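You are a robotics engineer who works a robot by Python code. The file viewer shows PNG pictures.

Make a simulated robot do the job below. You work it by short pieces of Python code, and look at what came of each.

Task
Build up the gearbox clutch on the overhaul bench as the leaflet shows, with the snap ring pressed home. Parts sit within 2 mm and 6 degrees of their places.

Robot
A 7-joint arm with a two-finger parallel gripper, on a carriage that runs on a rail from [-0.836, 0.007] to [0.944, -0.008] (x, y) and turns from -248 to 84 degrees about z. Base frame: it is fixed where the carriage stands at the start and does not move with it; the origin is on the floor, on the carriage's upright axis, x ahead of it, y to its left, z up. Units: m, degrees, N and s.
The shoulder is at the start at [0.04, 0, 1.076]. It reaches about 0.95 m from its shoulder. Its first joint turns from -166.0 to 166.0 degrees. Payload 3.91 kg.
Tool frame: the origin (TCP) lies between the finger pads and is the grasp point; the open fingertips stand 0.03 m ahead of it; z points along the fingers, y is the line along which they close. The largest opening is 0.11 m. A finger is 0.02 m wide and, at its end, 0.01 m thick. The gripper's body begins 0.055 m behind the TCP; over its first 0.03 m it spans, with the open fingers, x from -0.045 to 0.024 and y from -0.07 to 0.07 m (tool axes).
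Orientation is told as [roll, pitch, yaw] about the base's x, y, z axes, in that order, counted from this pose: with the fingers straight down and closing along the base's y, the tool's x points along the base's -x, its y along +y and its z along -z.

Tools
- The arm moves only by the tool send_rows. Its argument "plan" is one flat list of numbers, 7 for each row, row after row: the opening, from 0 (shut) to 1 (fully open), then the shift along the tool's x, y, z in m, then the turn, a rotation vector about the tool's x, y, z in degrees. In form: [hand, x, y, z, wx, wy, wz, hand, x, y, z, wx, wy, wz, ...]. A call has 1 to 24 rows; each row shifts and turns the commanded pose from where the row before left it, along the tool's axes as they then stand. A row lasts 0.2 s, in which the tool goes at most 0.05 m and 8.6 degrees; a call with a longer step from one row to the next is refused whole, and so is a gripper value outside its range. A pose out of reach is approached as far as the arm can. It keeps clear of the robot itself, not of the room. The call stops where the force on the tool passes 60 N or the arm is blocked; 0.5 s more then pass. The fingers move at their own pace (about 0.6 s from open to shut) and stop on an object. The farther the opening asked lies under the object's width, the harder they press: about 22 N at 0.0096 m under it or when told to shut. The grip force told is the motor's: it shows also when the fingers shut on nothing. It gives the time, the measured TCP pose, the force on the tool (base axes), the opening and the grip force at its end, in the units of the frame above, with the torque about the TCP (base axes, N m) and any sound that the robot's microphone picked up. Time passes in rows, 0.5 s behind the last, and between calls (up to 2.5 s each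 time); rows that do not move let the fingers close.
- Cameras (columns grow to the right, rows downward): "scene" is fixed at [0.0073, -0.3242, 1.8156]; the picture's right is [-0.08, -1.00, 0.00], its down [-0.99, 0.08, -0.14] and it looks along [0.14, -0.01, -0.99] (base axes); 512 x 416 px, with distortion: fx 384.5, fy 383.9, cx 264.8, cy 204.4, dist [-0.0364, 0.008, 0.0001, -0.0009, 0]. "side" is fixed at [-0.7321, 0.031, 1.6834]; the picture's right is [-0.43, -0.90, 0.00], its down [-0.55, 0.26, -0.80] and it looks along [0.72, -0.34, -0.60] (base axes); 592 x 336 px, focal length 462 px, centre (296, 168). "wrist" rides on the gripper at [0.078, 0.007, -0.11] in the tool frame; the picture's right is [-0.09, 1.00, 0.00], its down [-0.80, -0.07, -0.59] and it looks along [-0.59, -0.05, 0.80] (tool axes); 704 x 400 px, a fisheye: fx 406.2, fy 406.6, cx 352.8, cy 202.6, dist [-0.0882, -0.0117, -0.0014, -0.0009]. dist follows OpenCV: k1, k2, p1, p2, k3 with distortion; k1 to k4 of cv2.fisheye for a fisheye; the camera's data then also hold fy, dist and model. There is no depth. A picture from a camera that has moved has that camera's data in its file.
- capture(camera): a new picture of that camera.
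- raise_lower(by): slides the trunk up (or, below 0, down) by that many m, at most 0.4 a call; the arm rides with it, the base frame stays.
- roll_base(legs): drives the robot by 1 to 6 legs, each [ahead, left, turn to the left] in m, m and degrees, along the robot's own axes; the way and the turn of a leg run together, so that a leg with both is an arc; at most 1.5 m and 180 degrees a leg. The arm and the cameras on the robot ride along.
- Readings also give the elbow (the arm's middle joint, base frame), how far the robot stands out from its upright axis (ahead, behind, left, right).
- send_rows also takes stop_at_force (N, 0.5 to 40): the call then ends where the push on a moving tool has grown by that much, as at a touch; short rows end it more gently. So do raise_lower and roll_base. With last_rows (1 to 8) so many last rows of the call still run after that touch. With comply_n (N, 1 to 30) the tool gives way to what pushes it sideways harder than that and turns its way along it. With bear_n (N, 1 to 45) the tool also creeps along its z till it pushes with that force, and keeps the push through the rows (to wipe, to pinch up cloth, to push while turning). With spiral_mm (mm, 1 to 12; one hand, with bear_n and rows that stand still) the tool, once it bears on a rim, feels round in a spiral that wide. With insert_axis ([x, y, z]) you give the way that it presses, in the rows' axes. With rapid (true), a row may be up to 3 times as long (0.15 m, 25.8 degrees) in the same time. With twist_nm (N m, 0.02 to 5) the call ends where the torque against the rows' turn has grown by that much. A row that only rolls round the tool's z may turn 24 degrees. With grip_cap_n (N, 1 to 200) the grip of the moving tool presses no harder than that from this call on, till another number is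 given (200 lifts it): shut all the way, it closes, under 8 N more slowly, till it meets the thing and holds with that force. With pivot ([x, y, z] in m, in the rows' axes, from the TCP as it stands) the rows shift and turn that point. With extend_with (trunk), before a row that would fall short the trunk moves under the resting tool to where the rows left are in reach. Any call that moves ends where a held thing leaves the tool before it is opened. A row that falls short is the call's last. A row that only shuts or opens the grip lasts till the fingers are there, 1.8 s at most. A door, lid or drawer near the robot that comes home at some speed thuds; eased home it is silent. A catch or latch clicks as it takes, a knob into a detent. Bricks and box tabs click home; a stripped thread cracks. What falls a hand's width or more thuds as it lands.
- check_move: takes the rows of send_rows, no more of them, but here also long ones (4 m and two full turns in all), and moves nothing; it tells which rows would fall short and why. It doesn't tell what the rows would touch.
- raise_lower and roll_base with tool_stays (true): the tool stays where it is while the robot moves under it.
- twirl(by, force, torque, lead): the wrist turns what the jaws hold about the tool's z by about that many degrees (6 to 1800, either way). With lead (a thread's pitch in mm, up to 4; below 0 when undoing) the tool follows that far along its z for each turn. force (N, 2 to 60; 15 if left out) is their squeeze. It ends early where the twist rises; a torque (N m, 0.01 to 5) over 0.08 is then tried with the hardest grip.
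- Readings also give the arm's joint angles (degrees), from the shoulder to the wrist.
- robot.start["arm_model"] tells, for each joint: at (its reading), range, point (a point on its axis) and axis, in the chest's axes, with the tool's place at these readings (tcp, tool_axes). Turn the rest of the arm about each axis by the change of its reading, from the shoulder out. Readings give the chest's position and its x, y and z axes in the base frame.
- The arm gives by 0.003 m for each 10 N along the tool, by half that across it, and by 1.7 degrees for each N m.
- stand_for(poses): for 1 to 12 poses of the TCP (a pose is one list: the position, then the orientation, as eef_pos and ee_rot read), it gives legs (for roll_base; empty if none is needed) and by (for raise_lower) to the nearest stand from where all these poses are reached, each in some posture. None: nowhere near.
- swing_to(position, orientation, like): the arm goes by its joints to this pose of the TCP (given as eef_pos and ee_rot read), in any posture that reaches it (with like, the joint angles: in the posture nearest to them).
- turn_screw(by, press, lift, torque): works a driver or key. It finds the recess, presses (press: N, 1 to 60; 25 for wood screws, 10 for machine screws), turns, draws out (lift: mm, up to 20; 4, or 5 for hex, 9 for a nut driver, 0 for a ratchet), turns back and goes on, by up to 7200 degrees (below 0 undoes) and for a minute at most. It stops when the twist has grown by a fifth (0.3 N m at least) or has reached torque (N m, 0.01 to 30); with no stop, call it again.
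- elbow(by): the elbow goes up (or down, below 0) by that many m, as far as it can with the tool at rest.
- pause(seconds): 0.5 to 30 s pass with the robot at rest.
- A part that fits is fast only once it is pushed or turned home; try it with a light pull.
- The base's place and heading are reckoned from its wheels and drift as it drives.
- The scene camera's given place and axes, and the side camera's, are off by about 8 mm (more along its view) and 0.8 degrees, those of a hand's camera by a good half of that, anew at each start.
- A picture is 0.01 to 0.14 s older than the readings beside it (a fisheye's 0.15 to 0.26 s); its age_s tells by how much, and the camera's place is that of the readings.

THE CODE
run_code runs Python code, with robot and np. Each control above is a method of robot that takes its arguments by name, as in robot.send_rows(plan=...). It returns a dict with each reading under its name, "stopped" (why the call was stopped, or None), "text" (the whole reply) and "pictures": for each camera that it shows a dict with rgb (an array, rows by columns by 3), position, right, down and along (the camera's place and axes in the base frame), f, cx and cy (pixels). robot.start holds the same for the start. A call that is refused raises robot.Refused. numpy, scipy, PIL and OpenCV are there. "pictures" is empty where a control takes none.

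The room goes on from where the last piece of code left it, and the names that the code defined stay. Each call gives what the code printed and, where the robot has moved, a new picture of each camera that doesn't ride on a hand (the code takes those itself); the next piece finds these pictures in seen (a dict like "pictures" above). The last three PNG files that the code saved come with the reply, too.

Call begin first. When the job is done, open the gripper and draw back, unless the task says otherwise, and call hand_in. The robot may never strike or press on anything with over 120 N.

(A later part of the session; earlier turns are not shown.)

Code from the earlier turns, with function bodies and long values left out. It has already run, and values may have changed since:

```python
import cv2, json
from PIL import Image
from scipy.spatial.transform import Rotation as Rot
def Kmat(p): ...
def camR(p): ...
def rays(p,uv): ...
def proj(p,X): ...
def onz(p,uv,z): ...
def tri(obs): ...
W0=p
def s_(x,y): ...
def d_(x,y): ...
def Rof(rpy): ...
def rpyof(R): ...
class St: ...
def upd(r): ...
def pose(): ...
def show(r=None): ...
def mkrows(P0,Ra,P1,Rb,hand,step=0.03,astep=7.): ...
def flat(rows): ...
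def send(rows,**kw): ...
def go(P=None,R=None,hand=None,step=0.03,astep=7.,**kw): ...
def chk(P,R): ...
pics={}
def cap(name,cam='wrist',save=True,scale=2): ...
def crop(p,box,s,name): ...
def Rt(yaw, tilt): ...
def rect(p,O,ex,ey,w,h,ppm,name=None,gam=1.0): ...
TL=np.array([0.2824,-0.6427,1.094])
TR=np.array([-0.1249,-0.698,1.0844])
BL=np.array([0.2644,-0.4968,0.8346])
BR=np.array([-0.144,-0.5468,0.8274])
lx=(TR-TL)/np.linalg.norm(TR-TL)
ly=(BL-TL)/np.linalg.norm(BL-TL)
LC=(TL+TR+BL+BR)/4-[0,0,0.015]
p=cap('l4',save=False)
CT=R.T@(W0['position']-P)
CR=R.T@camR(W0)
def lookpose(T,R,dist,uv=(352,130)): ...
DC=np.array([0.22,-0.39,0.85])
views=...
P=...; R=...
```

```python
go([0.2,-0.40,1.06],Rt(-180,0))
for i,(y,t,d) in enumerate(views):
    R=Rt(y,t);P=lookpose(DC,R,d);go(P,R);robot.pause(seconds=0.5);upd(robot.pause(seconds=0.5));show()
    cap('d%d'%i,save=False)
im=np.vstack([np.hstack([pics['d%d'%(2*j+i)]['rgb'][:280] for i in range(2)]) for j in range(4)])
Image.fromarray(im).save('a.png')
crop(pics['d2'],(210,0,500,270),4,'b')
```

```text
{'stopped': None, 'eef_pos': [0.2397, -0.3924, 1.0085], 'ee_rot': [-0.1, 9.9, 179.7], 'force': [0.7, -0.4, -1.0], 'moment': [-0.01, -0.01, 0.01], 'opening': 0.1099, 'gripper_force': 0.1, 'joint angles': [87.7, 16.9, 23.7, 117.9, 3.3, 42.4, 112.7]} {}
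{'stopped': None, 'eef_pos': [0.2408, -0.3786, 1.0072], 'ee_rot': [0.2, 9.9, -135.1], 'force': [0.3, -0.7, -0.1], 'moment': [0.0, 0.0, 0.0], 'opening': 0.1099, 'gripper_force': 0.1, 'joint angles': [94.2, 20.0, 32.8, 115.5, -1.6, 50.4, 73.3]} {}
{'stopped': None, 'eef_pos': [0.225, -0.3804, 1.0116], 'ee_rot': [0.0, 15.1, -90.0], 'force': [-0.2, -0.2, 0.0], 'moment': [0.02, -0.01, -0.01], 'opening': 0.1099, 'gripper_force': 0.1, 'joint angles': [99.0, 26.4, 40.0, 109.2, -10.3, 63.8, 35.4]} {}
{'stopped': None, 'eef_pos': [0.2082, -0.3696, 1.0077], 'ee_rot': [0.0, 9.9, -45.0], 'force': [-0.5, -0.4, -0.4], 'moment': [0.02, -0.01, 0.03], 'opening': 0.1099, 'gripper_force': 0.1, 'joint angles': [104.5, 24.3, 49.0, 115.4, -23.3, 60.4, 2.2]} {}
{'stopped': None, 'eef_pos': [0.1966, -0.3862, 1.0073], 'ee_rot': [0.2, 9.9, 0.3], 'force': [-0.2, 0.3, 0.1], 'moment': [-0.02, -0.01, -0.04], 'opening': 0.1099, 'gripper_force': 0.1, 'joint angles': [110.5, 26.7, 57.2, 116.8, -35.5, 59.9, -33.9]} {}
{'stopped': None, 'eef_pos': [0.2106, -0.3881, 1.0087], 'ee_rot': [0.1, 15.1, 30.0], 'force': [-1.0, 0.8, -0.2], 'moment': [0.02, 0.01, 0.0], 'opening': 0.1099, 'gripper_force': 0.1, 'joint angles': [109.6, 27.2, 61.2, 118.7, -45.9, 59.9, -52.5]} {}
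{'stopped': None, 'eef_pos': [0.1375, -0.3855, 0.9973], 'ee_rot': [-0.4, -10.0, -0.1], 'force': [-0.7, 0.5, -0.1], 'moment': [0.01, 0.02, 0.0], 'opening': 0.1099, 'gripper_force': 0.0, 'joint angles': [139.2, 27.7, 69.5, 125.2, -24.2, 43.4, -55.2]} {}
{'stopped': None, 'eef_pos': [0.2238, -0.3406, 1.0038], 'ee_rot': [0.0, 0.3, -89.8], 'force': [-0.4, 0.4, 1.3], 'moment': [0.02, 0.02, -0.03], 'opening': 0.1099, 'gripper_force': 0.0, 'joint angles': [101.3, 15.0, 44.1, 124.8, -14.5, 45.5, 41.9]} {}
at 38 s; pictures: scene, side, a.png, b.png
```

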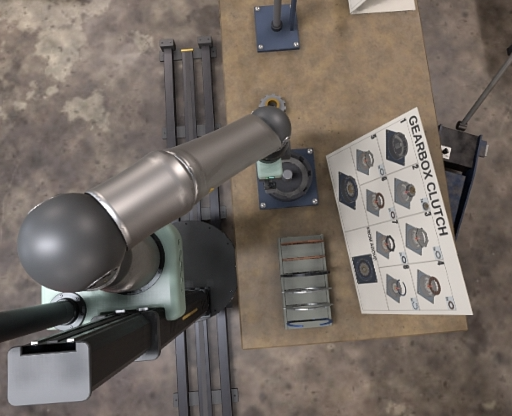

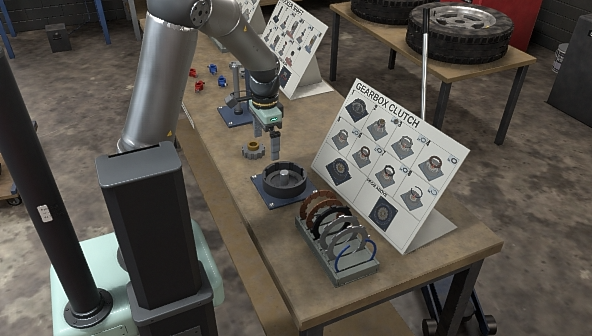

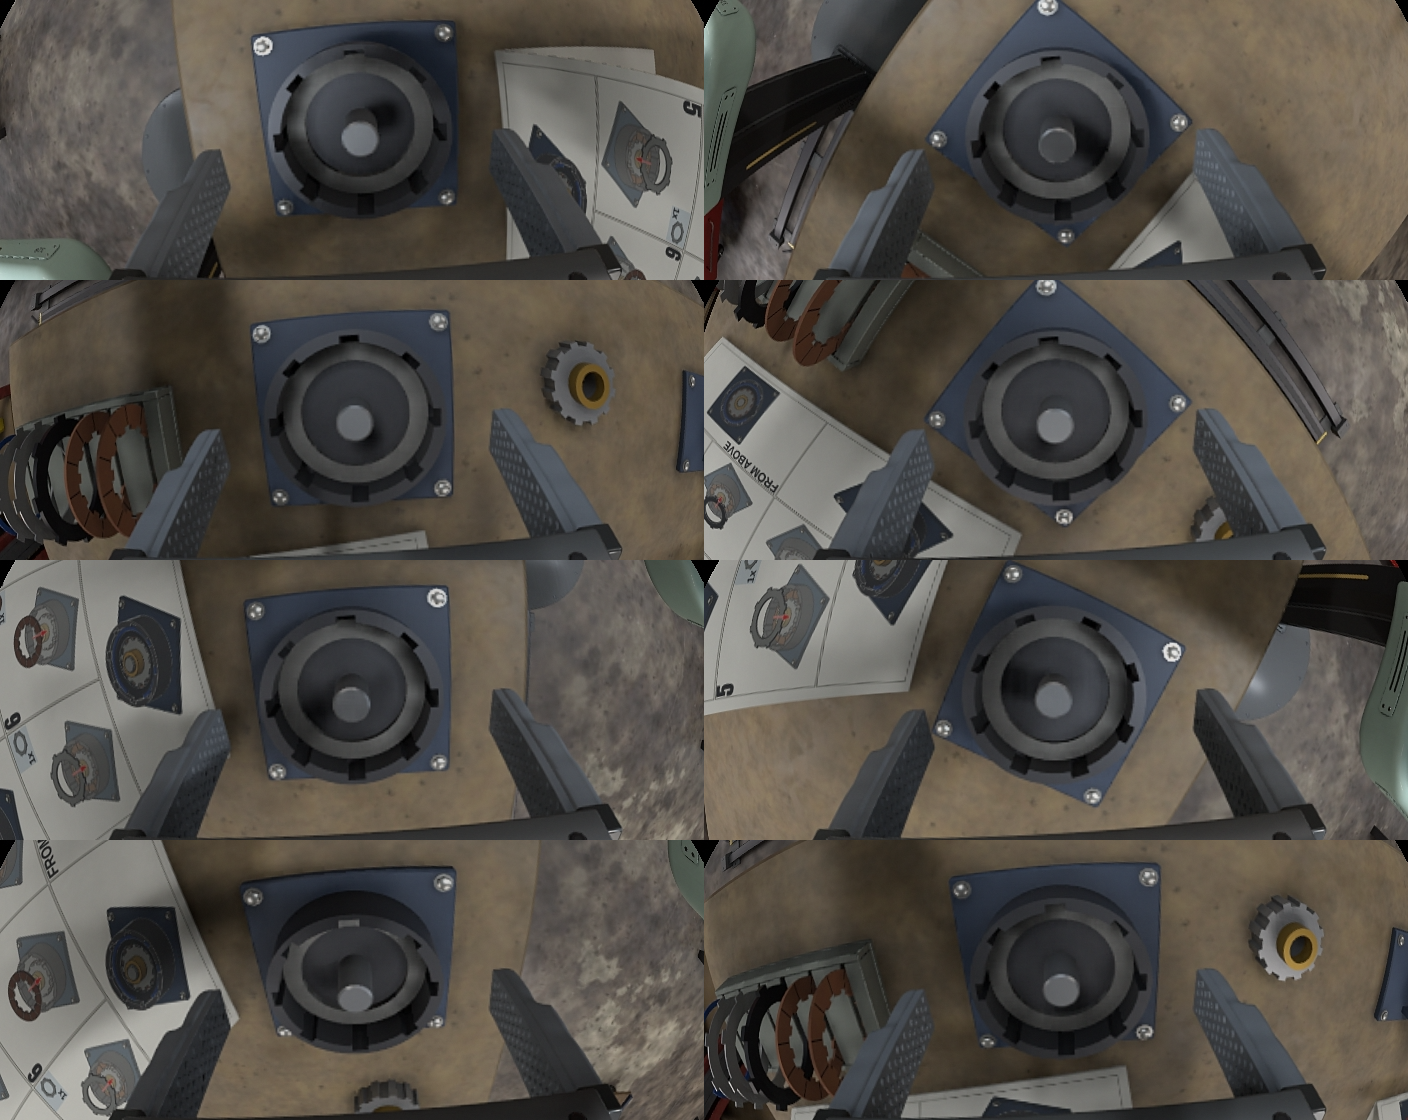

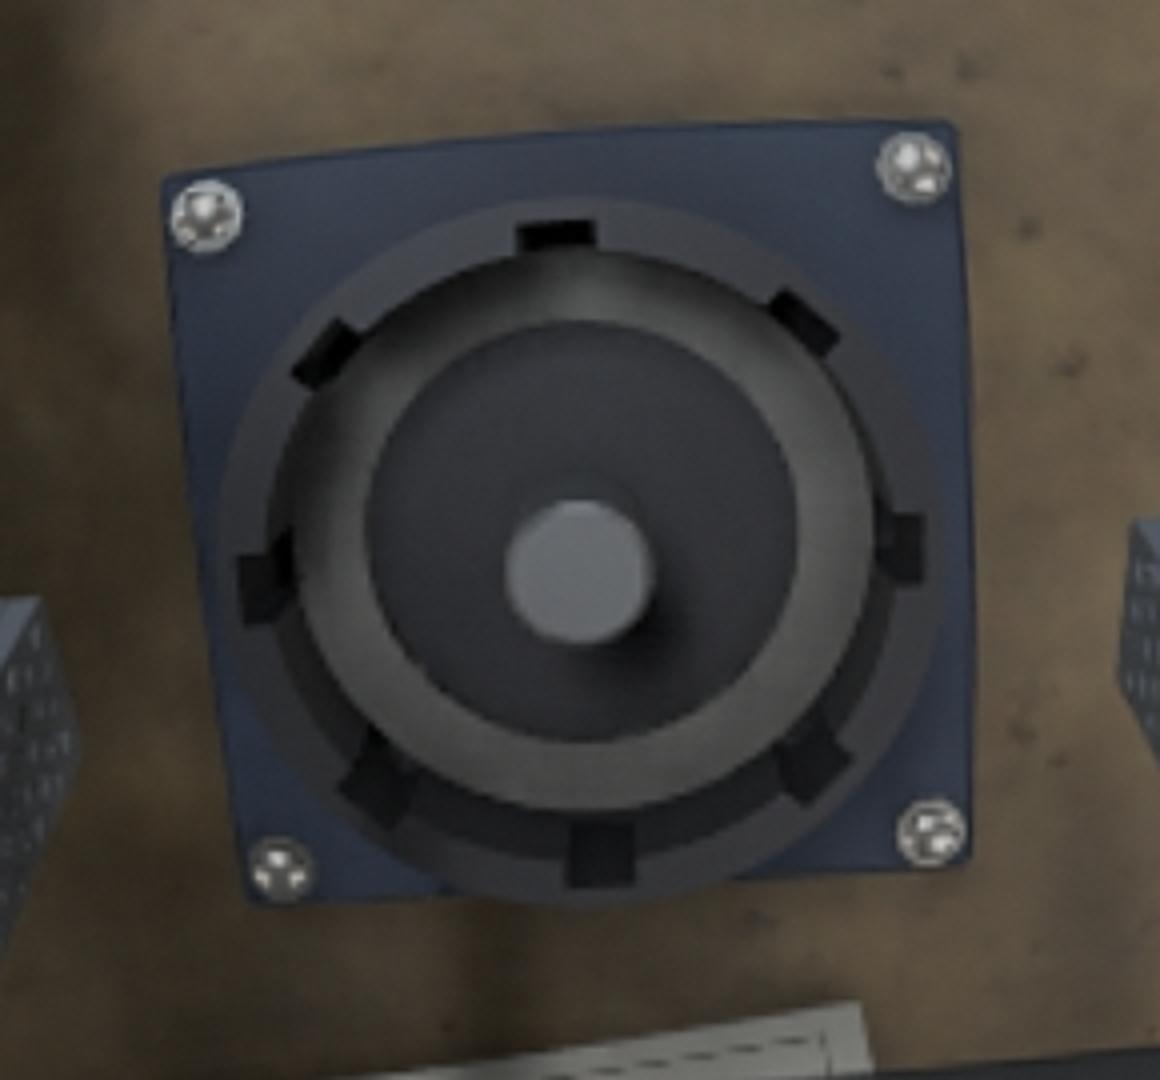

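```python
from scipy.optimize import least_squares
raw={0:[(262,46),(444,33),(447,197),(285,207),(360,138)],1:[(1047,6),(1179,123),(1065,235),(937,139),(1056,145)],
2:[(261,334),(438,321),(442,488),(280,497),(354,423)],3:[(1046,287),(1177,404),(1064,517),(936,419),(1055,425)],
4:[(255,610),(437,598),(439,762),(277,772),(350,704)],5:[(1012,574),(1171,652),(1093,797),(943,729),(1053,699)],
6:[(253,897),(444,883),(436,1022),(355,998)],7:[(961,889),(1149,877),(1144,1032),(988,1041),(1060,990)]}
G=np.array([[0.29,-0.32,0.825],[0.15,-0.32,0.825],[0.15,-0.46,0.825],[0.29,-0.46,0.825],[0.22,-0.39,0.87]])
def centroid(p,uv,r,thr=0.5):
    g=p['rgb'].astype(float)[...,0]
    u,v=uv
    for it in range(4):
        yy,xx=np.mgrid[:g.shape[0],:g.shape[1]];m=(xx-u)**2+(yy-v)**2<r*r
        ring=m&((xx-u)**2+(yy-v)**2>(r-2)**2)
        lo=np.percentile(g[ring],60);hi=np.percentile(g[m],65)
        w=np.clip((g-lo)/(hi-lo)*2-0.5,0,1)*m
        u,v=(w*xx).sum()/w.sum(),(w*yy).sum()/w.sum()
    return np.array([u,v])
obs=[]
for i,l in raw.items():
    p=pics['d%d'%i];pr=proj(p,G)
    for (x,y) in l:
        uv=np.array([x-704*(i%2),y-280*(i//2)],float);j=np.argmin(np.linalg.norm(pr-uv,axis=1))
        if uv[1]<10: continue
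        c=centroid(p,uv,22 if j==4 else 11)
        if np.linalg.norm(c-uv)>1.6: print(i,j,uv,c);c=uv
        obs.append((i,j,c))
def corr(p,x):
    Rc=camR(p);q=dict(p);q['position']=p['position']+Rc@x[:3];M=Rc@Rot.from_rotvec(x[3:6]).as_matrix();q['right'],q['down'],q['along']=M.T;return q
def res(x):
    X=x[6:].reshape(-1,3)
    return np.concatenate([proj(corr(pics['d%d'%i],x),X[j])[0]-c for i,j,c in obs]+[x[:3]/0.005*0.7,x[3:6]/0.008*0.7])
o=least_squares(res,np.r_[np.zeros(6),G.ravel()],x_scale=0.001)
print(o.x[:3],np.degrees(o.x[3:6]));print(o.x[6:].reshape(-1,3));r=o.fun[:-6].reshape(-1,2);print(r.std())
for i in range(8):
    print(i,np.round(r[[k for k,ob in enumerate(obs) if ob[0]==i]],1).tolist())
    p=pics['d%d'%i];P,R=p['tcp'];print('   ',R.T@(p['position']-P),np.degrees(Rot.from_matrix(CR.T@R.T@camR(p)).as_rotvec()))
```

```text
0 3 [444.  33.] [443.2971  31.487 ]
0 2 [447. 197.] [446.7638 198.9699]
0 1 [285. 207.] [281.6001 207.0194]
1 2 [361. 235.] [361.4623 236.7738]
4 0 [439. 202.] [439.0519 204.5784]
4 3 [277. 212.] [277.0216 213.9026]
6 0 [436. 182.] [441.1524 188.4207]
6 4 [355. 158.] [355.3384 160.1261]
7 2 [284. 201.] [280.9091 203.0619]
[-0.0022 -0.0007 -0.0062] [ 0.2309  0.3181 -0.492 ]
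[[ 0.29   -0.3233  0.8327]
 [ 0.153  -0.3229  0.8311]
 [ 0.1525 -0.4605  0.8319]
 [ 0.2896 -0.4604  0.8332]
 [ 0.2213 -0.3917  0.8741]]
0.8282202387232616
0 [[-1.2, -0.4], [-0.4, -1.1], [-0.5, -0.5], [-0.7, -0.6], [-0.3, -0.2]]
    [ 0.0788  0.0067 -0.1087] [-0.0774  0.072   0.1633]
1 [[0.1, 0.6], [0.4, 1.5], [-0.3, 0.1], [-0.1, 0.8]]
    [ 0.0786  0.0074 -0.1095] [-0.0798  0.0371  0.0951]
2 [[1.3, 0.1], [1.6, 0.2], [1.2, 0.0], [1.2, 0.3], [1.7, 0.2]]
    [ 0.0771  0.006  -0.1094] [-0.063   0.0656  0.0136]
3 [[0.5, -0.1], [0.7, -0.2], [0.8, -0.4], [0.7, -0.2]]
    [ 0.0772  0.0069 -0.1102] [-0.1138 -0.0883  0.0543]
4 [[-0.7, -0.3], [-0.9, 0.1], [-0.9, -0.4], [-0.0, -0.8], [-0.9, -0.3]]
    [ 0.0764  0.0076 -0.1114] [ 0.0164 -0.0418  0.1812]
5 [[-1.1, 0.2], [-0.7, 0.1], [-0.0, -0.7], [0.7, -0.3], [-0.8, 0.2]]
    [ 0.0789  0.0062 -0.1105] [-0.0963 -0.1009  0.1455]
6 [[1.9, -0.6], [1.1, -0.2], [0.9, -0.1], [1.8, -0.7]]
    [ 0.0781  0.0059 -0.1103] [-0.0435 -0.1391  0.0576]
7 [[-1.8, 0.4], [-1.3, 0.9], [-1.2, 1.1], [-1.4, 0.5], [-1.4, 0.7]]
    [ 0.0774  0.0079 -0.1095] [-0.0064  0.0125  0.0921]
at 38 s; pictures: none, as the robot has not moved
```

```python
XC=o.x[:6].copy(); G=o.x[6:].reshape(-1,3).copy()
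def shift(p,t):
    q=dict(p);q['position']=p['position']+t[:3]
    if len(t)>3:
        M=Rot.from_rotvec(t[3:6]).as_matrix()@camR(p);q['right'],q['down'],q['along']=M.T
    return q
V={}
for i in range(8):
    q=corr(pics['d%d'%i],XC)
    oo=least_squares(lambda t:np.concatenate([proj(shift(q,t),G[j])[0]-c for ii,j,c in obs if ii==i]+[t[:3]/0.001*0.4,t[3:]/0.002*0.4]),np.zeros(6),x_scale=0.001)
    V[i]=shift(q,oo.x)
DC=G[4].copy();DC[:2]=(G[:4].mean(0)[:2]+G[4][:2])/2
def top(p,C,z,w=0.16,ppm=6000,name=None,gam=0.7):
    # top view: right=-x?  use right=+x, up=+y
    return rect(p,[C[0],C[1],z],[1,0,0],[0,-1,0],w,w,ppm,name,gam)
from scipy.ndimage import map_coordinates
def edge_score(p,C,r,z,dr=0.0005):
    a=np.radians(np.arange(0,360,2.));u=np.c_[np.cos(a),np.sin(a),0*a];c=np.array([C[0],C[1],z])
    g=p['rgb'].astype(float).mean(2)
    f=lambda rr:map_coordinates(g,proj(p,c+rr*u)[:,::-1].T,order=1)
    return np.sqrt(np.abs(f(r+dr)-f(r-dr))).mean()
rs=np.arange(0.008,0.07,0.0004);zs=np.arange(0.82,0.885,0.0005)
M=np.array([[np.mean([edge_score(V[i],DC,r,z) for i in (0,2,4,6,7)]) for r in rs] for z in zs])
from scipy.ndimage import maximum_filter
pk=np.argwhere((M==maximum_filter(M,9))&(M>np.percentile(M,90)))
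for a,b in pk: print('r %.4f z %.4f  %.2f'%(rs[b],zs[a],M[a,b]))
Image.fromarray((255*(M-M.min())/(M.max()-M.min())).astype(np.uint8)[::-1]).resize((len(rs)*6,len(zs)*6)).save('a.png')
```

```text
r 0.0628 z 0.8245  2.11
r 0.0412 z 0.8425  4.02
r 0.0552 z 0.8430  3.36
r 0.0500 z 0.8565  2.03
r 0.0556 z 0.8680  3.02
r 0.0644 z 0.8685  2.56
r 0.0124 z 0.8745  5.32
r 0.0504 z 0.8820  1.99
at 38 s; pictures: a.png
```

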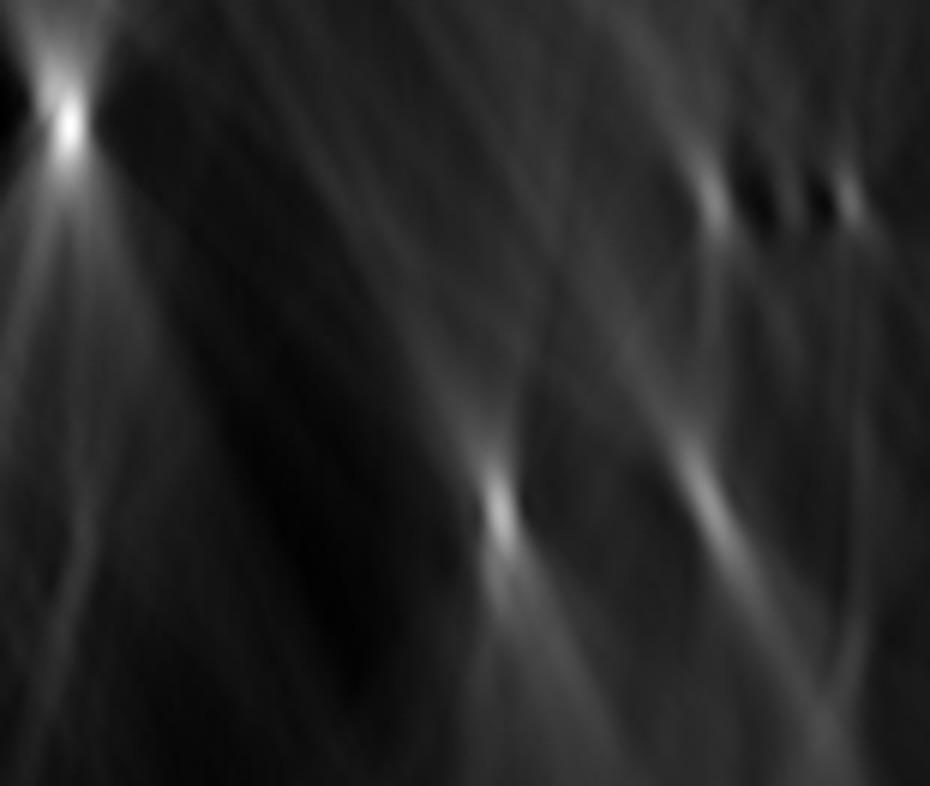

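```python
def look(name,T,yaw,tilt,d,uv=(352,130),save=False):
    R=Rt(yaw,tilt);P=lookpose(T,R,d,uv);print(name,P);go(P,R);return snap(name,save)
def snap(name,save=False):
    upd(robot.pause(seconds=0.5));p=cap(name,save=save);pics[name]=corr(p,XC);return pics[name]
top(V[2],DC,0.868,name='c')
go([0.2,-0.39,1.04],Rt(-180,0))
look('k1',[0.05,-0.41,0.885],-180,30,0.27,save=True)
look('k2',[-0.04,-0.41,0.885],-90,-15,0.30,save=True)
show()
```

```text
k1 [ 0.1526 -0.4145  0.9797]
k2 [-0.0343 -0.3987  1.0539]
{'stopped': None, 'eef_pos': [-0.0356, -0.396, 1.0549], 'ee_rot': [-0.1, 14.8, -89.7], 'force': [-0.3, -1.0, -0.1], 'moment': [-0.01, -0.02, -0.01], 'opening': 0.1099, 'gripper_force': 0.1, 'joint angles': [126.3, 18.1, 31.7, 109.7, -11.3, 70.1, 0.5]} {}
at 47 s; pictures: scene, side, c.png, k1.png, k2.png
```

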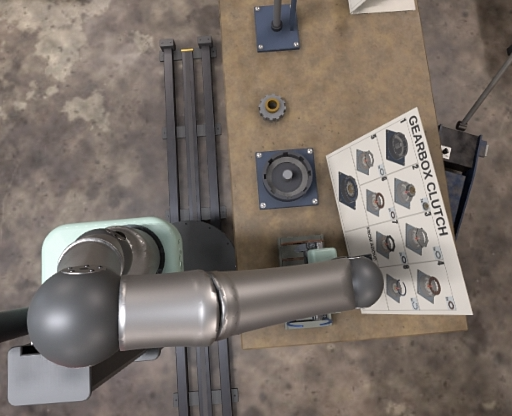

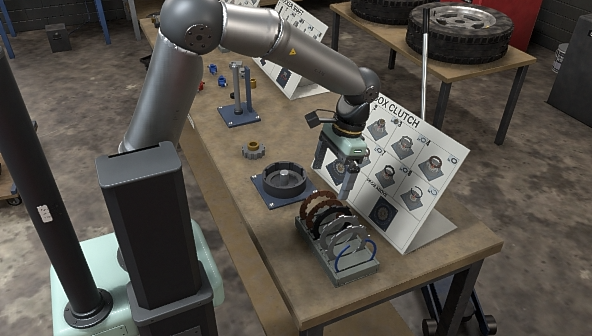

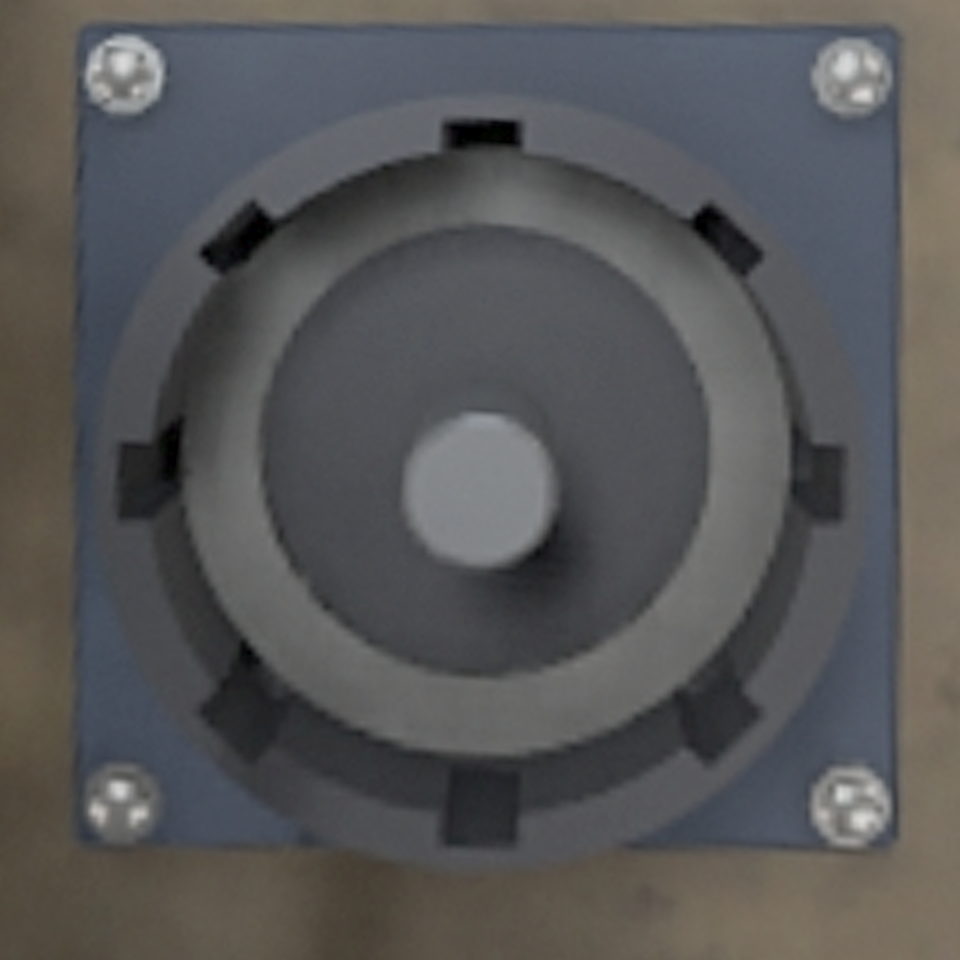

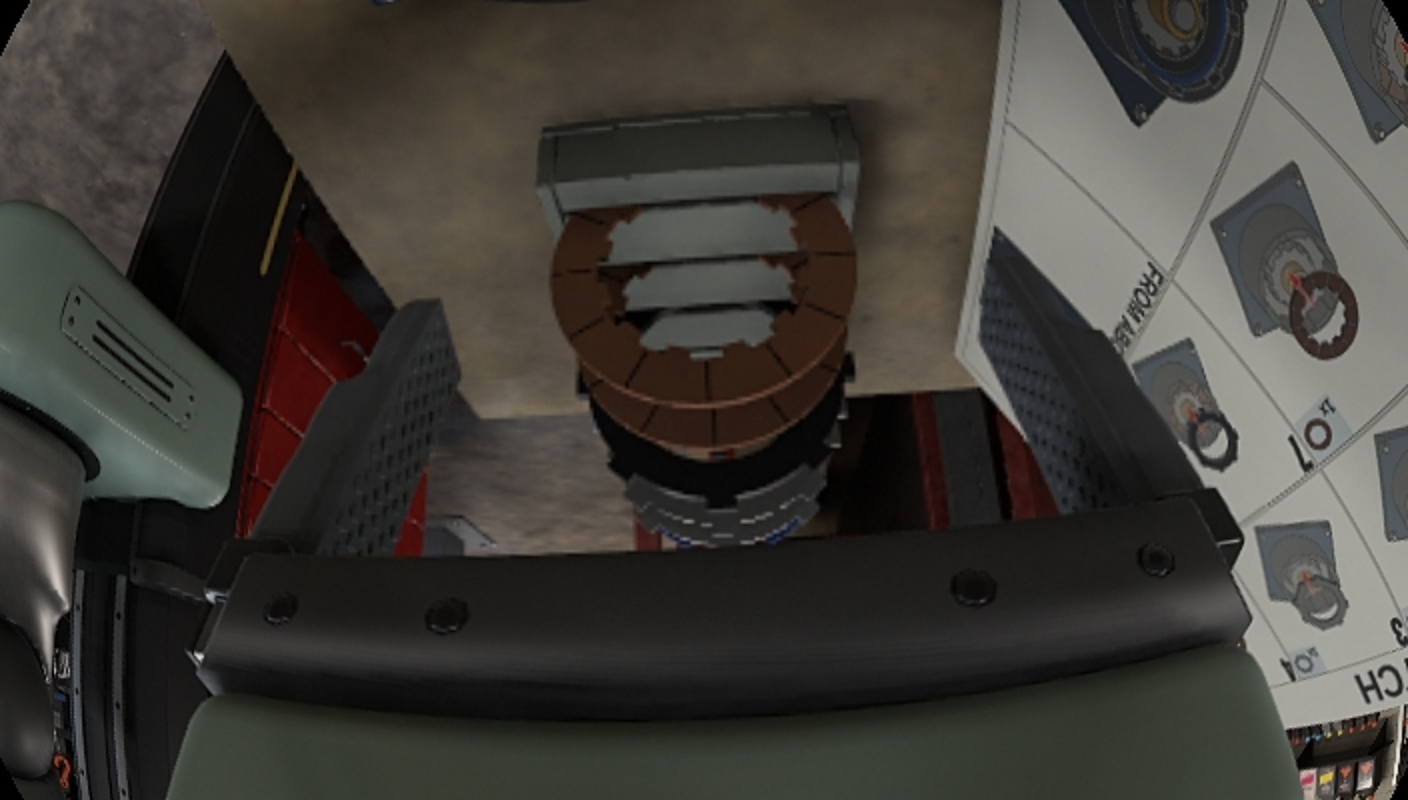

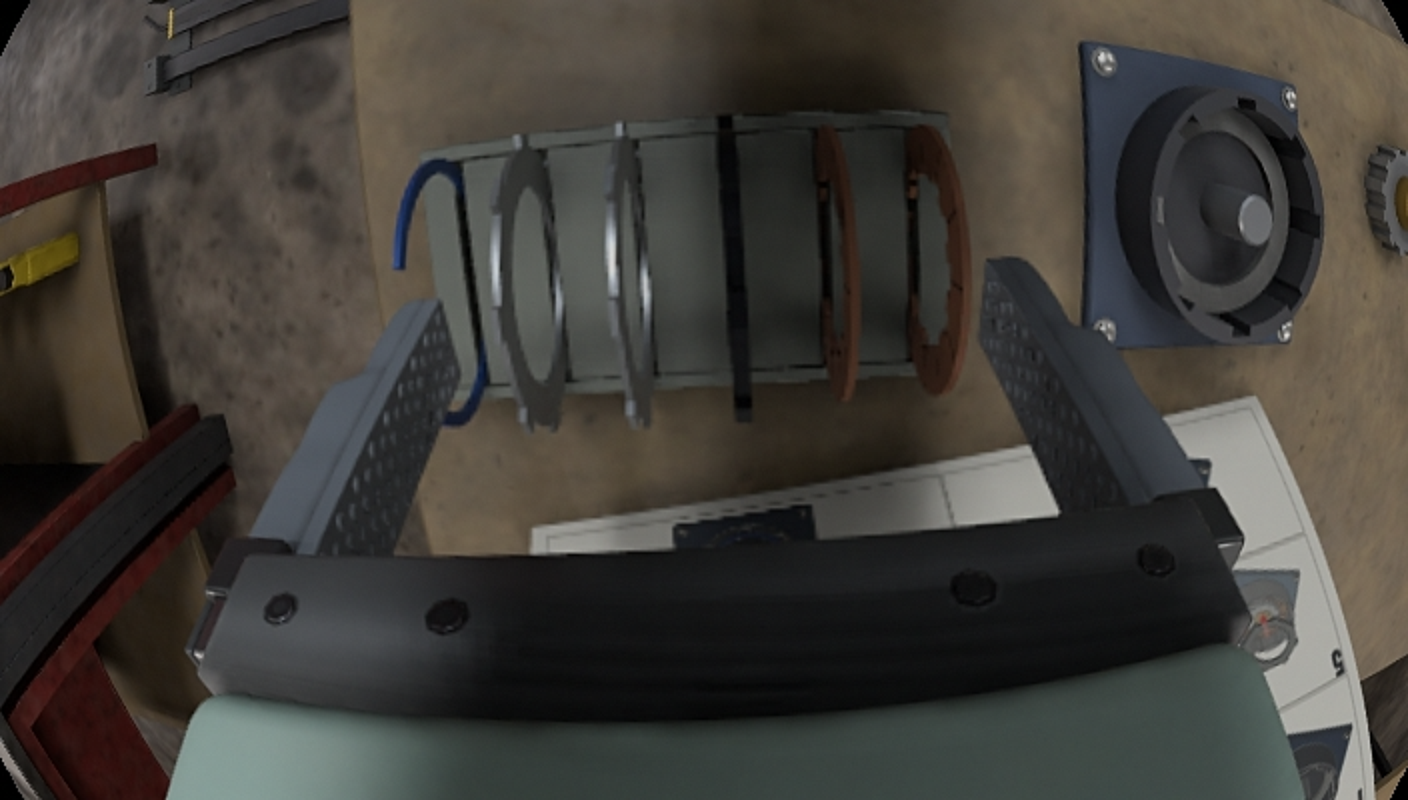

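```python
look('k3',[-0.04,-0.41,0.885],-90,10,0.29)
look('k4',[-0.08,-0.41,0.885],-45,15,0.28,save=True);show()
look('k5',[-0.13,-0.41,0.885],0,25,0.27,save=True);show()
```

```text
k3 [-0.0347 -0.3342  1.0252]
k4 [-0.1339 -0.3492  1.0106]
{'stopped': None, 'eef_pos': [-0.1373, -0.3504, 1.0087], 'ee_rot': [0.2, -14.9, -44.9], 'force': [-0.3, 0.3, -1.1], 'moment': [0.01, 0.02, 0.0], 'opening': 0.1099, 'gripper_force': 0.0, 'joint angles': [144.0, 10.9, 21.3, 126.6, 16.5, 41.4, -90.4]} {}
k5 [-0.2239 -0.4055  0.9883]
{'stopped': None, 'eef_pos': [-0.2221, -0.4034, 0.9876], 'ee_rot': [-0.4, -25.1, -0.2], 'force': [-1.0, 0.0, -0.9], 'moment': [-0.04, -0.01, -0.01], 'opening': 0.1099, 'gripper_force': 0.1, 'joint angles': [133.0, 32.0, 2.8, 98.4, 19.2, 67.4, -140.4]} {}
at 54 s; pictures: scene, side, k4.png, k5.png
```

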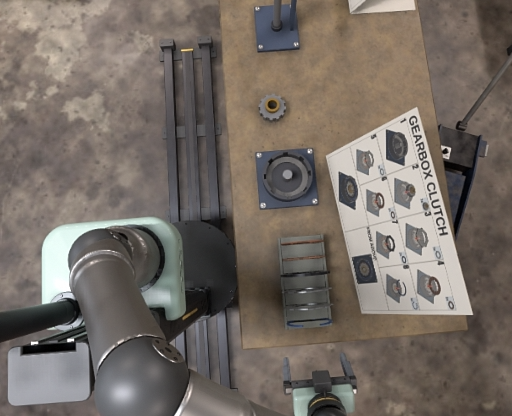

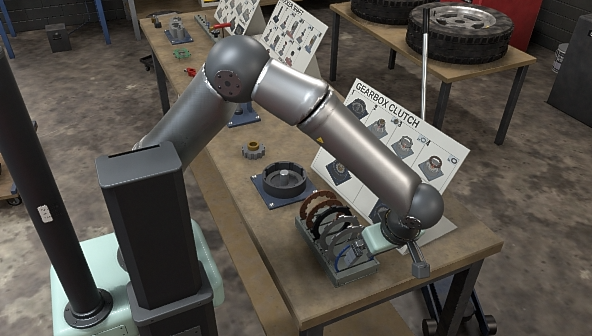

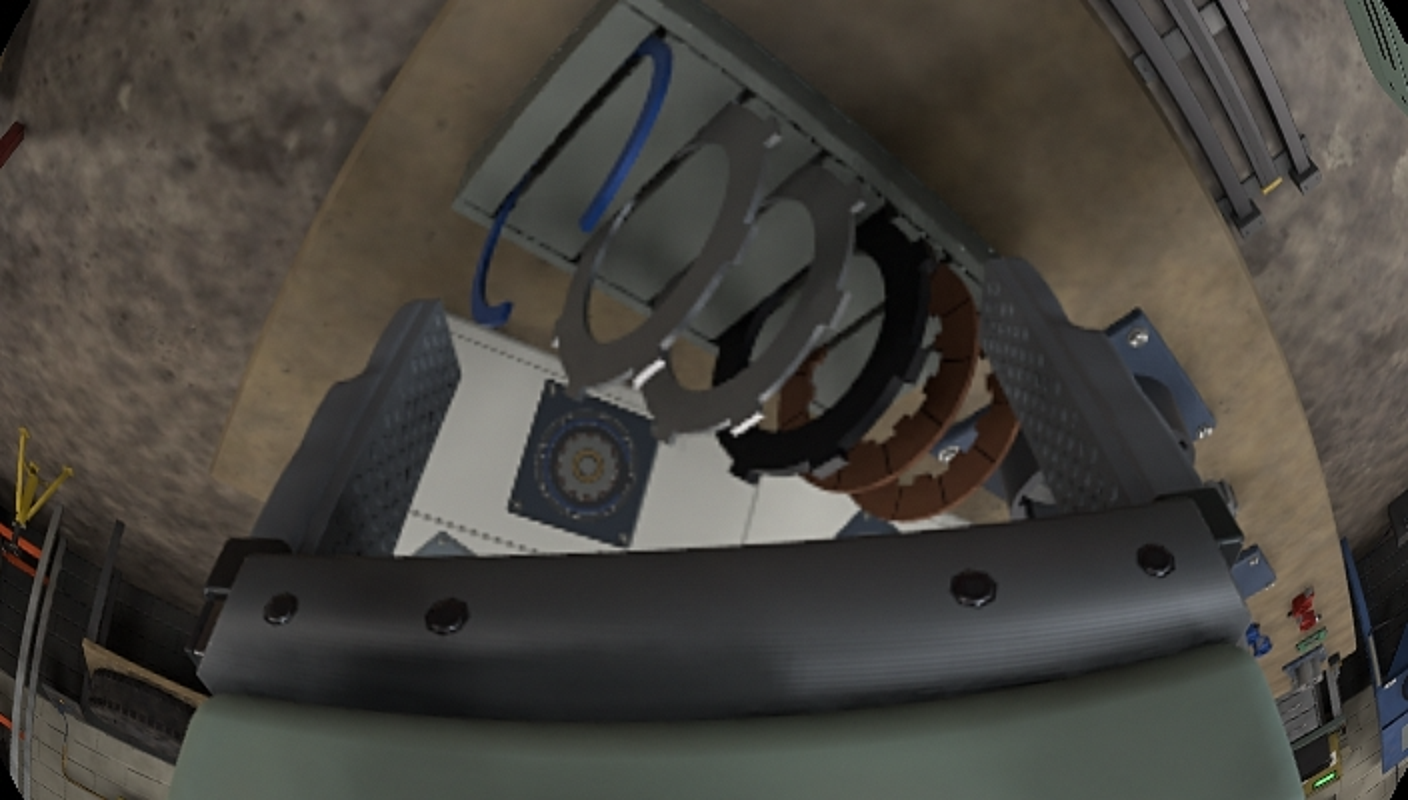

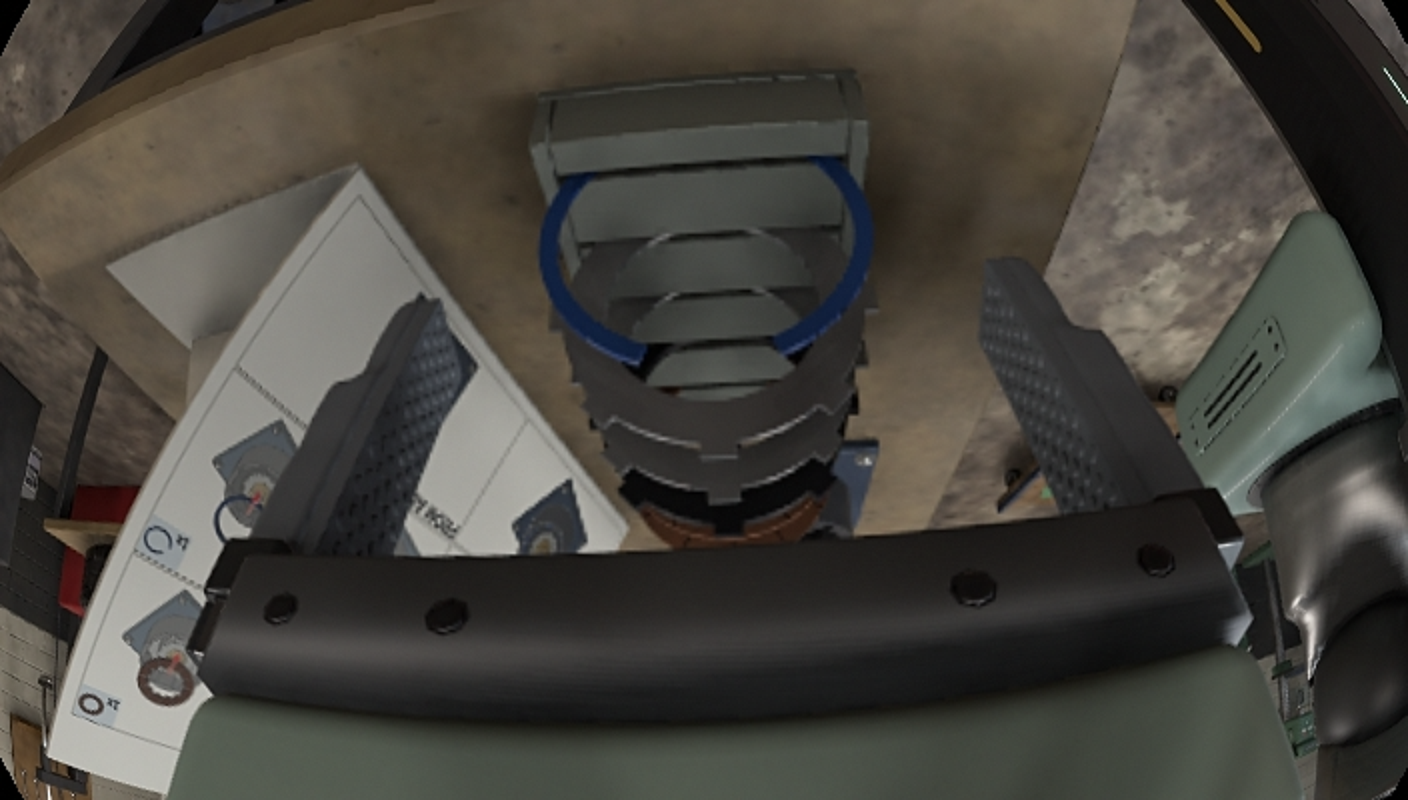

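```python
for n in ('r1','r2','r3'): pics[n+'c']=corr(pics[n],XC)
h=lambda x,y:((x+.5)/2-.5,(y+.5)/2-.5)
print('ring end A',*tri([(pics['k2'],h(399,268)),(pics['k4'],h(586,229)),(pics['k5'],h(780,348)),(pics['r3c'],h(661,321)),(pics['r2c'],h(499,341))]))
print('ring end B',*tri([(pics['k5'],h(643,356)),(pics['r3c'],h(776,315)),(pics['r2c'],h(595,398)),(pics['r1c'],h(341,160))]))
print('steel1 top',*tri([(pics['k5'],h(718,457)),(pics['r3c'],h(714,255)),(pics['r2c'],h(605,315)),(pics['k4'],h(648,374))]))
print('steel2 top',*tri([(pics['k5'],h(724,501)),(pics['r3c'],h(704,141)),(pics['r2c'],h(674,227)),(pics['k4'],h(746,424))]))
print('black top',*tri([(pics['k5'],h(728,534)),(pics['r3c'],h(695,26)),(pics['r2c'],h(756,130)),(pics['k4'],h(828,468))]))
print('rack',*tri([(pics['k5'],h(530,146)),(pics['k4'],h(453,207))]))
print('rack',*tri([(pics['k5'],h(869,122)),(pics['k2'],h(419,152))]))
print('rack',*tri([(pics['k1'],h(536,185)),(pics['k2'],h(948,114))]))
Image.fromarray(pics['k3']['rgb']).resize((1408,800),Image.BICUBIC).save('a.png')
```

```text
ring end A [-0.1447 -0.3877  0.929 ] [array([ 1.3, -1.9]), array([ 1.3, -2.3]), array([0.2, 0.8]), array([0.5, 0.9]), array([1.9, 2.5])]
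ring end B [-0.1461 -0.427   0.9283] [array([ 1.6, -1.2]), array([-1.6,  1. ]), array([-0.2,  0.9]), array([2.1, 2.1])]
steel1 top [-0.1058 -0.4091  0.9445] [array([-0.2,  0.6]), array([ 0.3, -0.2]), array([0.6, 2.2]), array([ 2.3, -2. ])]
steel2 top [-0.0671 -0.4095  0.9441] [array([-0.4,  0. ]), array([0.6, 1.7]), array([1.2, 0.4]), array([ 2.1, -1.2])]
black top [-0.0294 -0.4101  0.9444] [array([-0.5,  0.7]), array([ 0.3, -1. ]), array([-0.7,  1.3]), array([ 0.9, -1.1])]
rack [-0.1631 -0.467   0.851 ] [array([-0.4,  0.5]), array([ 0. , -0.6])]
rack [-0.1636 -0.3509  0.8516] [array([ 0., -0.]), array([0., 0.])]
rack [ 0.0641 -0.3526  0.8508] [array([-0.6, -0. ]), array([-0.1,  0.5])]
at 54 s; pictures: a.png
```

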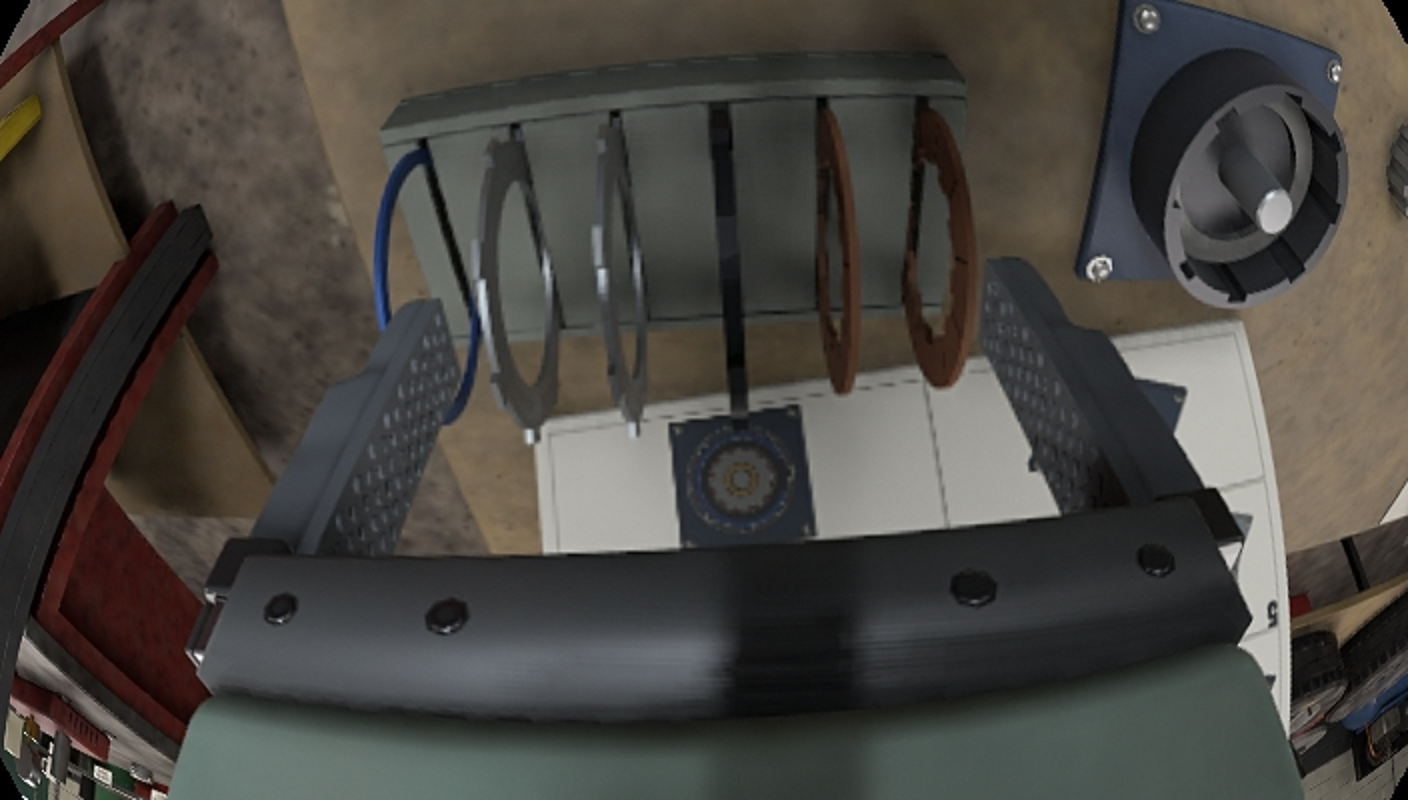

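```python
from PIL import ImageDraw
def grid(im,ppm,step=0.01,col=(0,255,0)):
    I=Image.fromarray(im);d=ImageDraw.Draw(I);H,W=im.shape[:2]
    n=int(W/ppm/step/2)+1
    for i in range(-n,n+1):
        for j in range(-n,n+1):
            x=W/2+i*step*ppm;y=H/2+j*step*ppm
            s=4 if (i%5==0 and j%5==0) else 1
            d.line([x-s,y,x+s,y],fill=col);d.line([x,y-s,x,y+s],fill=col)
    return np.array(I)
ims=[]
for n,x in (('k5',-0.1465),('k4',-0.1075),('k1',0.0475),('k4',-0.0325)):
    ims.append(grid(rect(pics[n],[x,-0.409,0.885],[0,-1,0],[0,0,-1],0.14,0.14,5000,gam=0.6),5000))
Image.fromarray(np.vstack([np.hstack(ims[:2]),np.hstack(ims[2:])])).save('a.png')
Image.fromarray(grid(rect(pics['k2'],[-0.05,-0.409,0.935],[1,0,0],[0,-1,0],0.25,0.14,5000,gam=0.6),5000)).save('b.png')
```

```text
at 54 s; pictures: a.png, b.png
```

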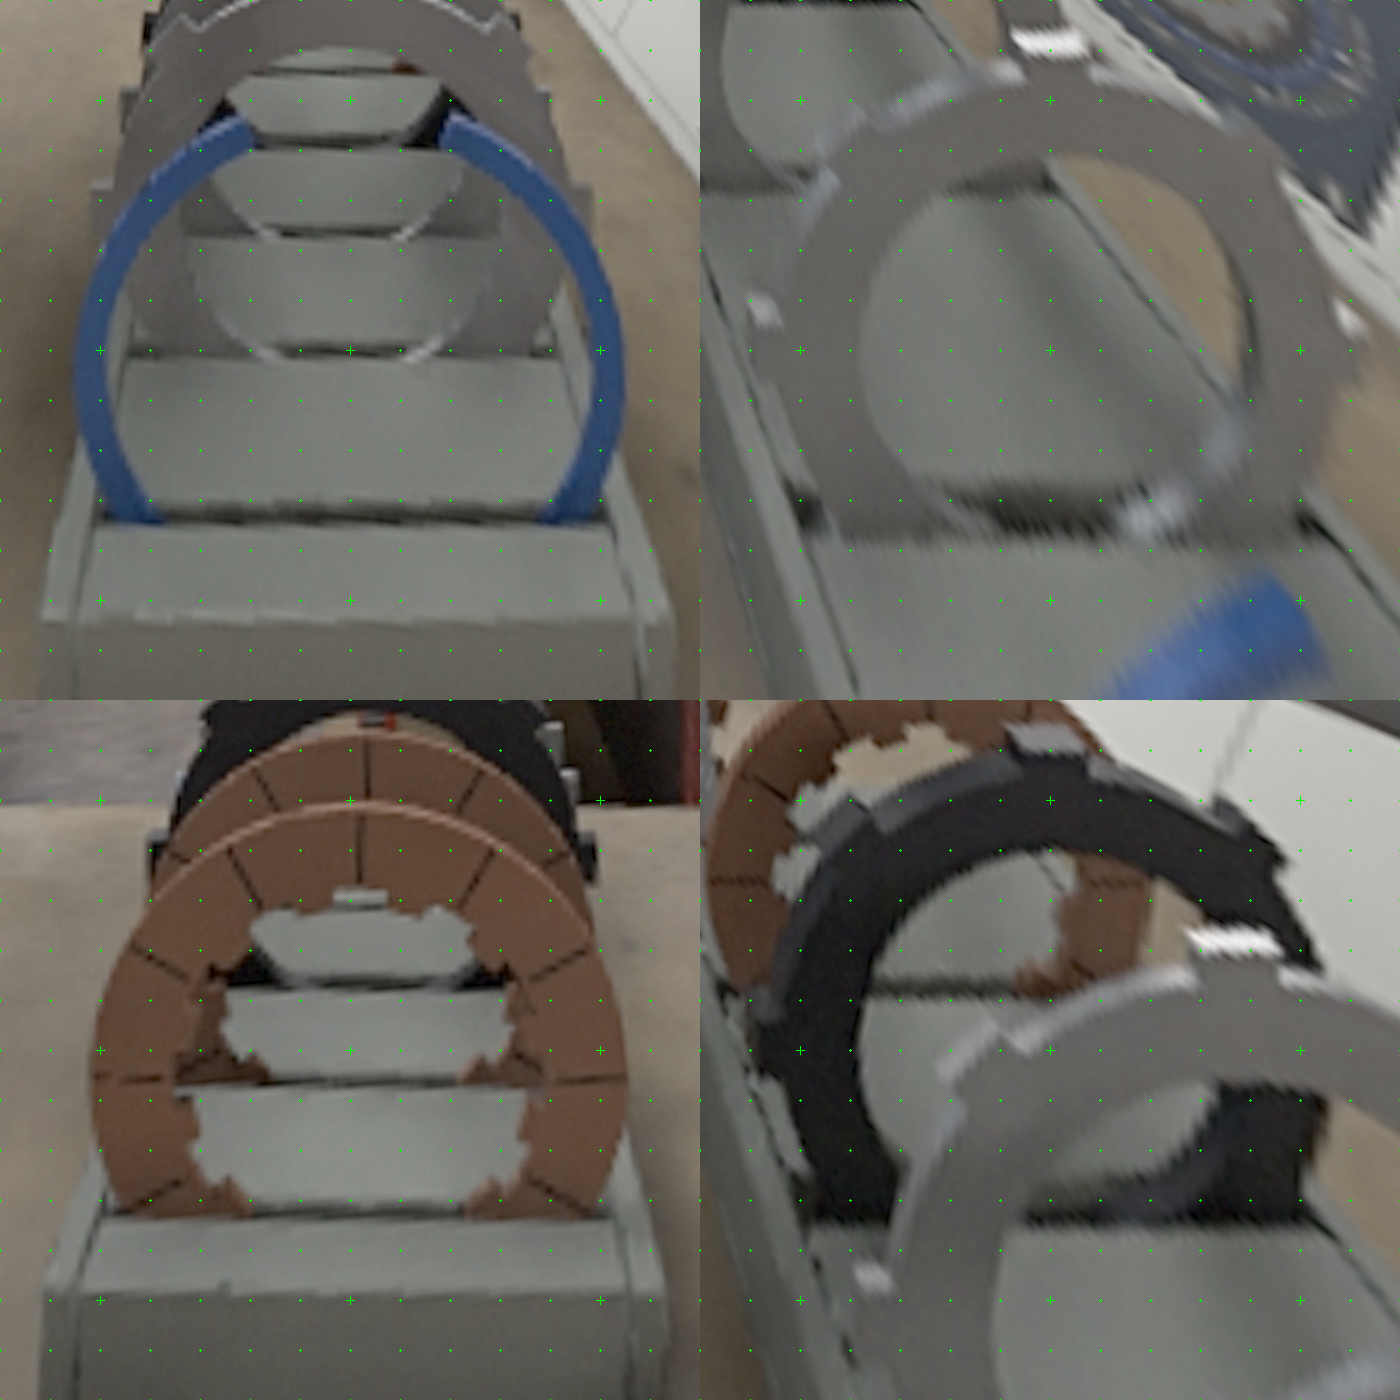

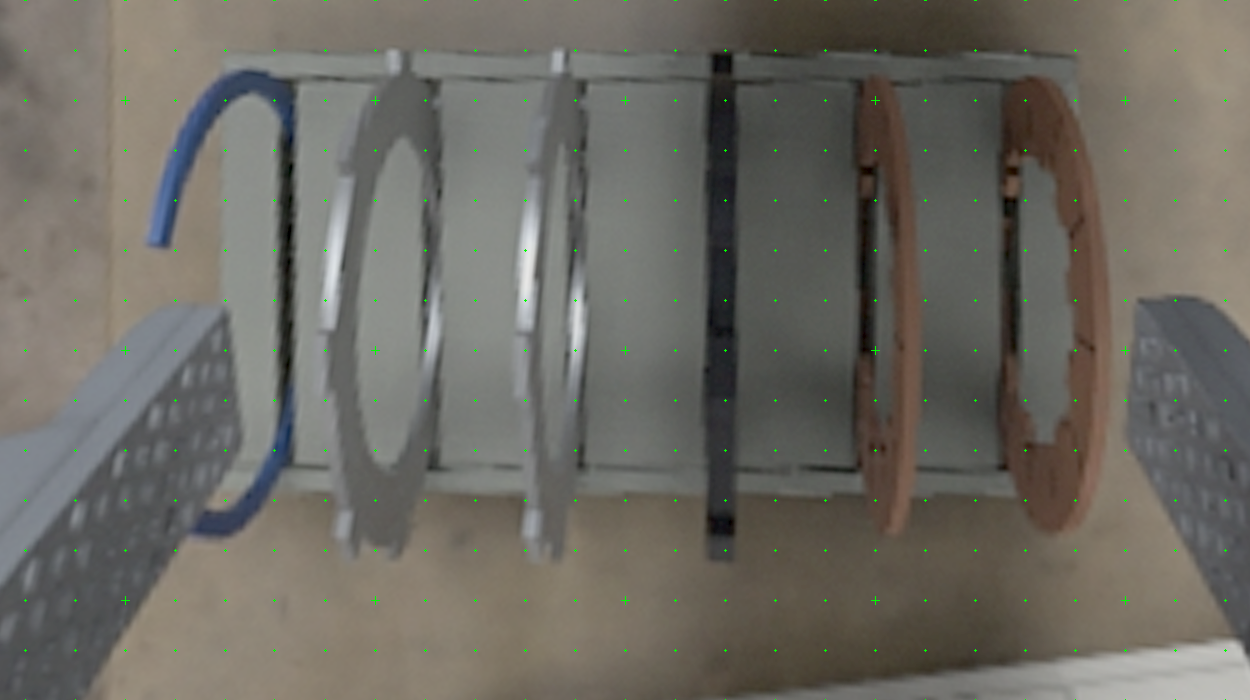

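```python
go([-0.15,-0.39,1.06],Rt(-45,0))
go([0.15,-0.39,1.06],Rt(-90,0))
HC=np.array([0.421,-0.378,0.85])
look('h1',HC,-90,-15,0.25);show()
look('h2',HC,-30,5,0.25);show()
look('h3',HC,-130,5,0.25);show()
look('h4',HC,-90,15,0.25);show()
im=np.vstack([np.hstack([cv2.resize(pics['h%d'%(2*j+i+1)]['rgb'][40:220,262:442],None,fx=3.5,fy=3.5,interpolation=cv2.INTER_CUBIC) for i in range(2)]) for j in range(2)])
Image.fromarray(im).save('a.png')
Image.fromarray(pics['h1']['rgb']).resize((1408,800),Image.BICUBIC).save('b.png')
```

```text
h1 [ 0.4246 -0.3763  0.9699]
{'stopped': None, 'eef_pos': [0.424, -0.3794, 0.9706], 'ee_rot': [0.0, 14.7, -89.9], 'force': [-0.4, -0.4, 0.1], 'moment': [-0.02, 0.01, 0.02], 'opening': 0.1099, 'gripper_force': 0.0, 'joint angles': [56.2, 38.7, 11.7, 88.1, 3.1, 64.5, 41.9]} {}
h2 [ 0.3859 -0.3535  0.9621]
{'stopped': None, 'eef_pos': [0.3861, -0.3528, 0.9603], 'ee_rot': [-0.1, -4.7, -30.1], 'force': [-0.2, -0.4, -0.3], 'moment': [0.02, 0.02, 0.02], 'opening': 0.1099, 'gripper_force': 0.1, 'joint angles': [64.0, 28.0, 22.2, 110.2, -14.4, 39.8, -3.6]} {}
h3 [ 0.4512 -0.3477  0.9621]
{'stopped': None, 'eef_pos': [0.4511, -0.3458, 0.9621], 'ee_rot': [0.1, -4.9, -130.0], 'force': [0.3, 0.2, -0.6], 'moment': [0.0, -0.01, -0.01], 'opening': 0.1099, 'gripper_force': 0.1, 'joint angles': [34.1, 33.4, -5.6, 97.5, -2.2, 49.4, 92.6]} {}
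h4 [ 0.4246 -0.3166  0.953 ]
{'stopped': None, 'eef_pos': [0.4249, -0.3177, 0.9527], 'ee_rot': [0.1, -14.9, -90.0], 'force': [1.1, -1.2, -0.7], 'moment': [0.01, 0.04, -0.02], 'opening': 0.1099, 'gripper_force': 0.1, 'joint angles': [32.8, 26.4, -2.1, 112.9, -20.5, 33.8, 71.7]} {}
at 70 s; pictures: scene, side, a.png, b.png
```

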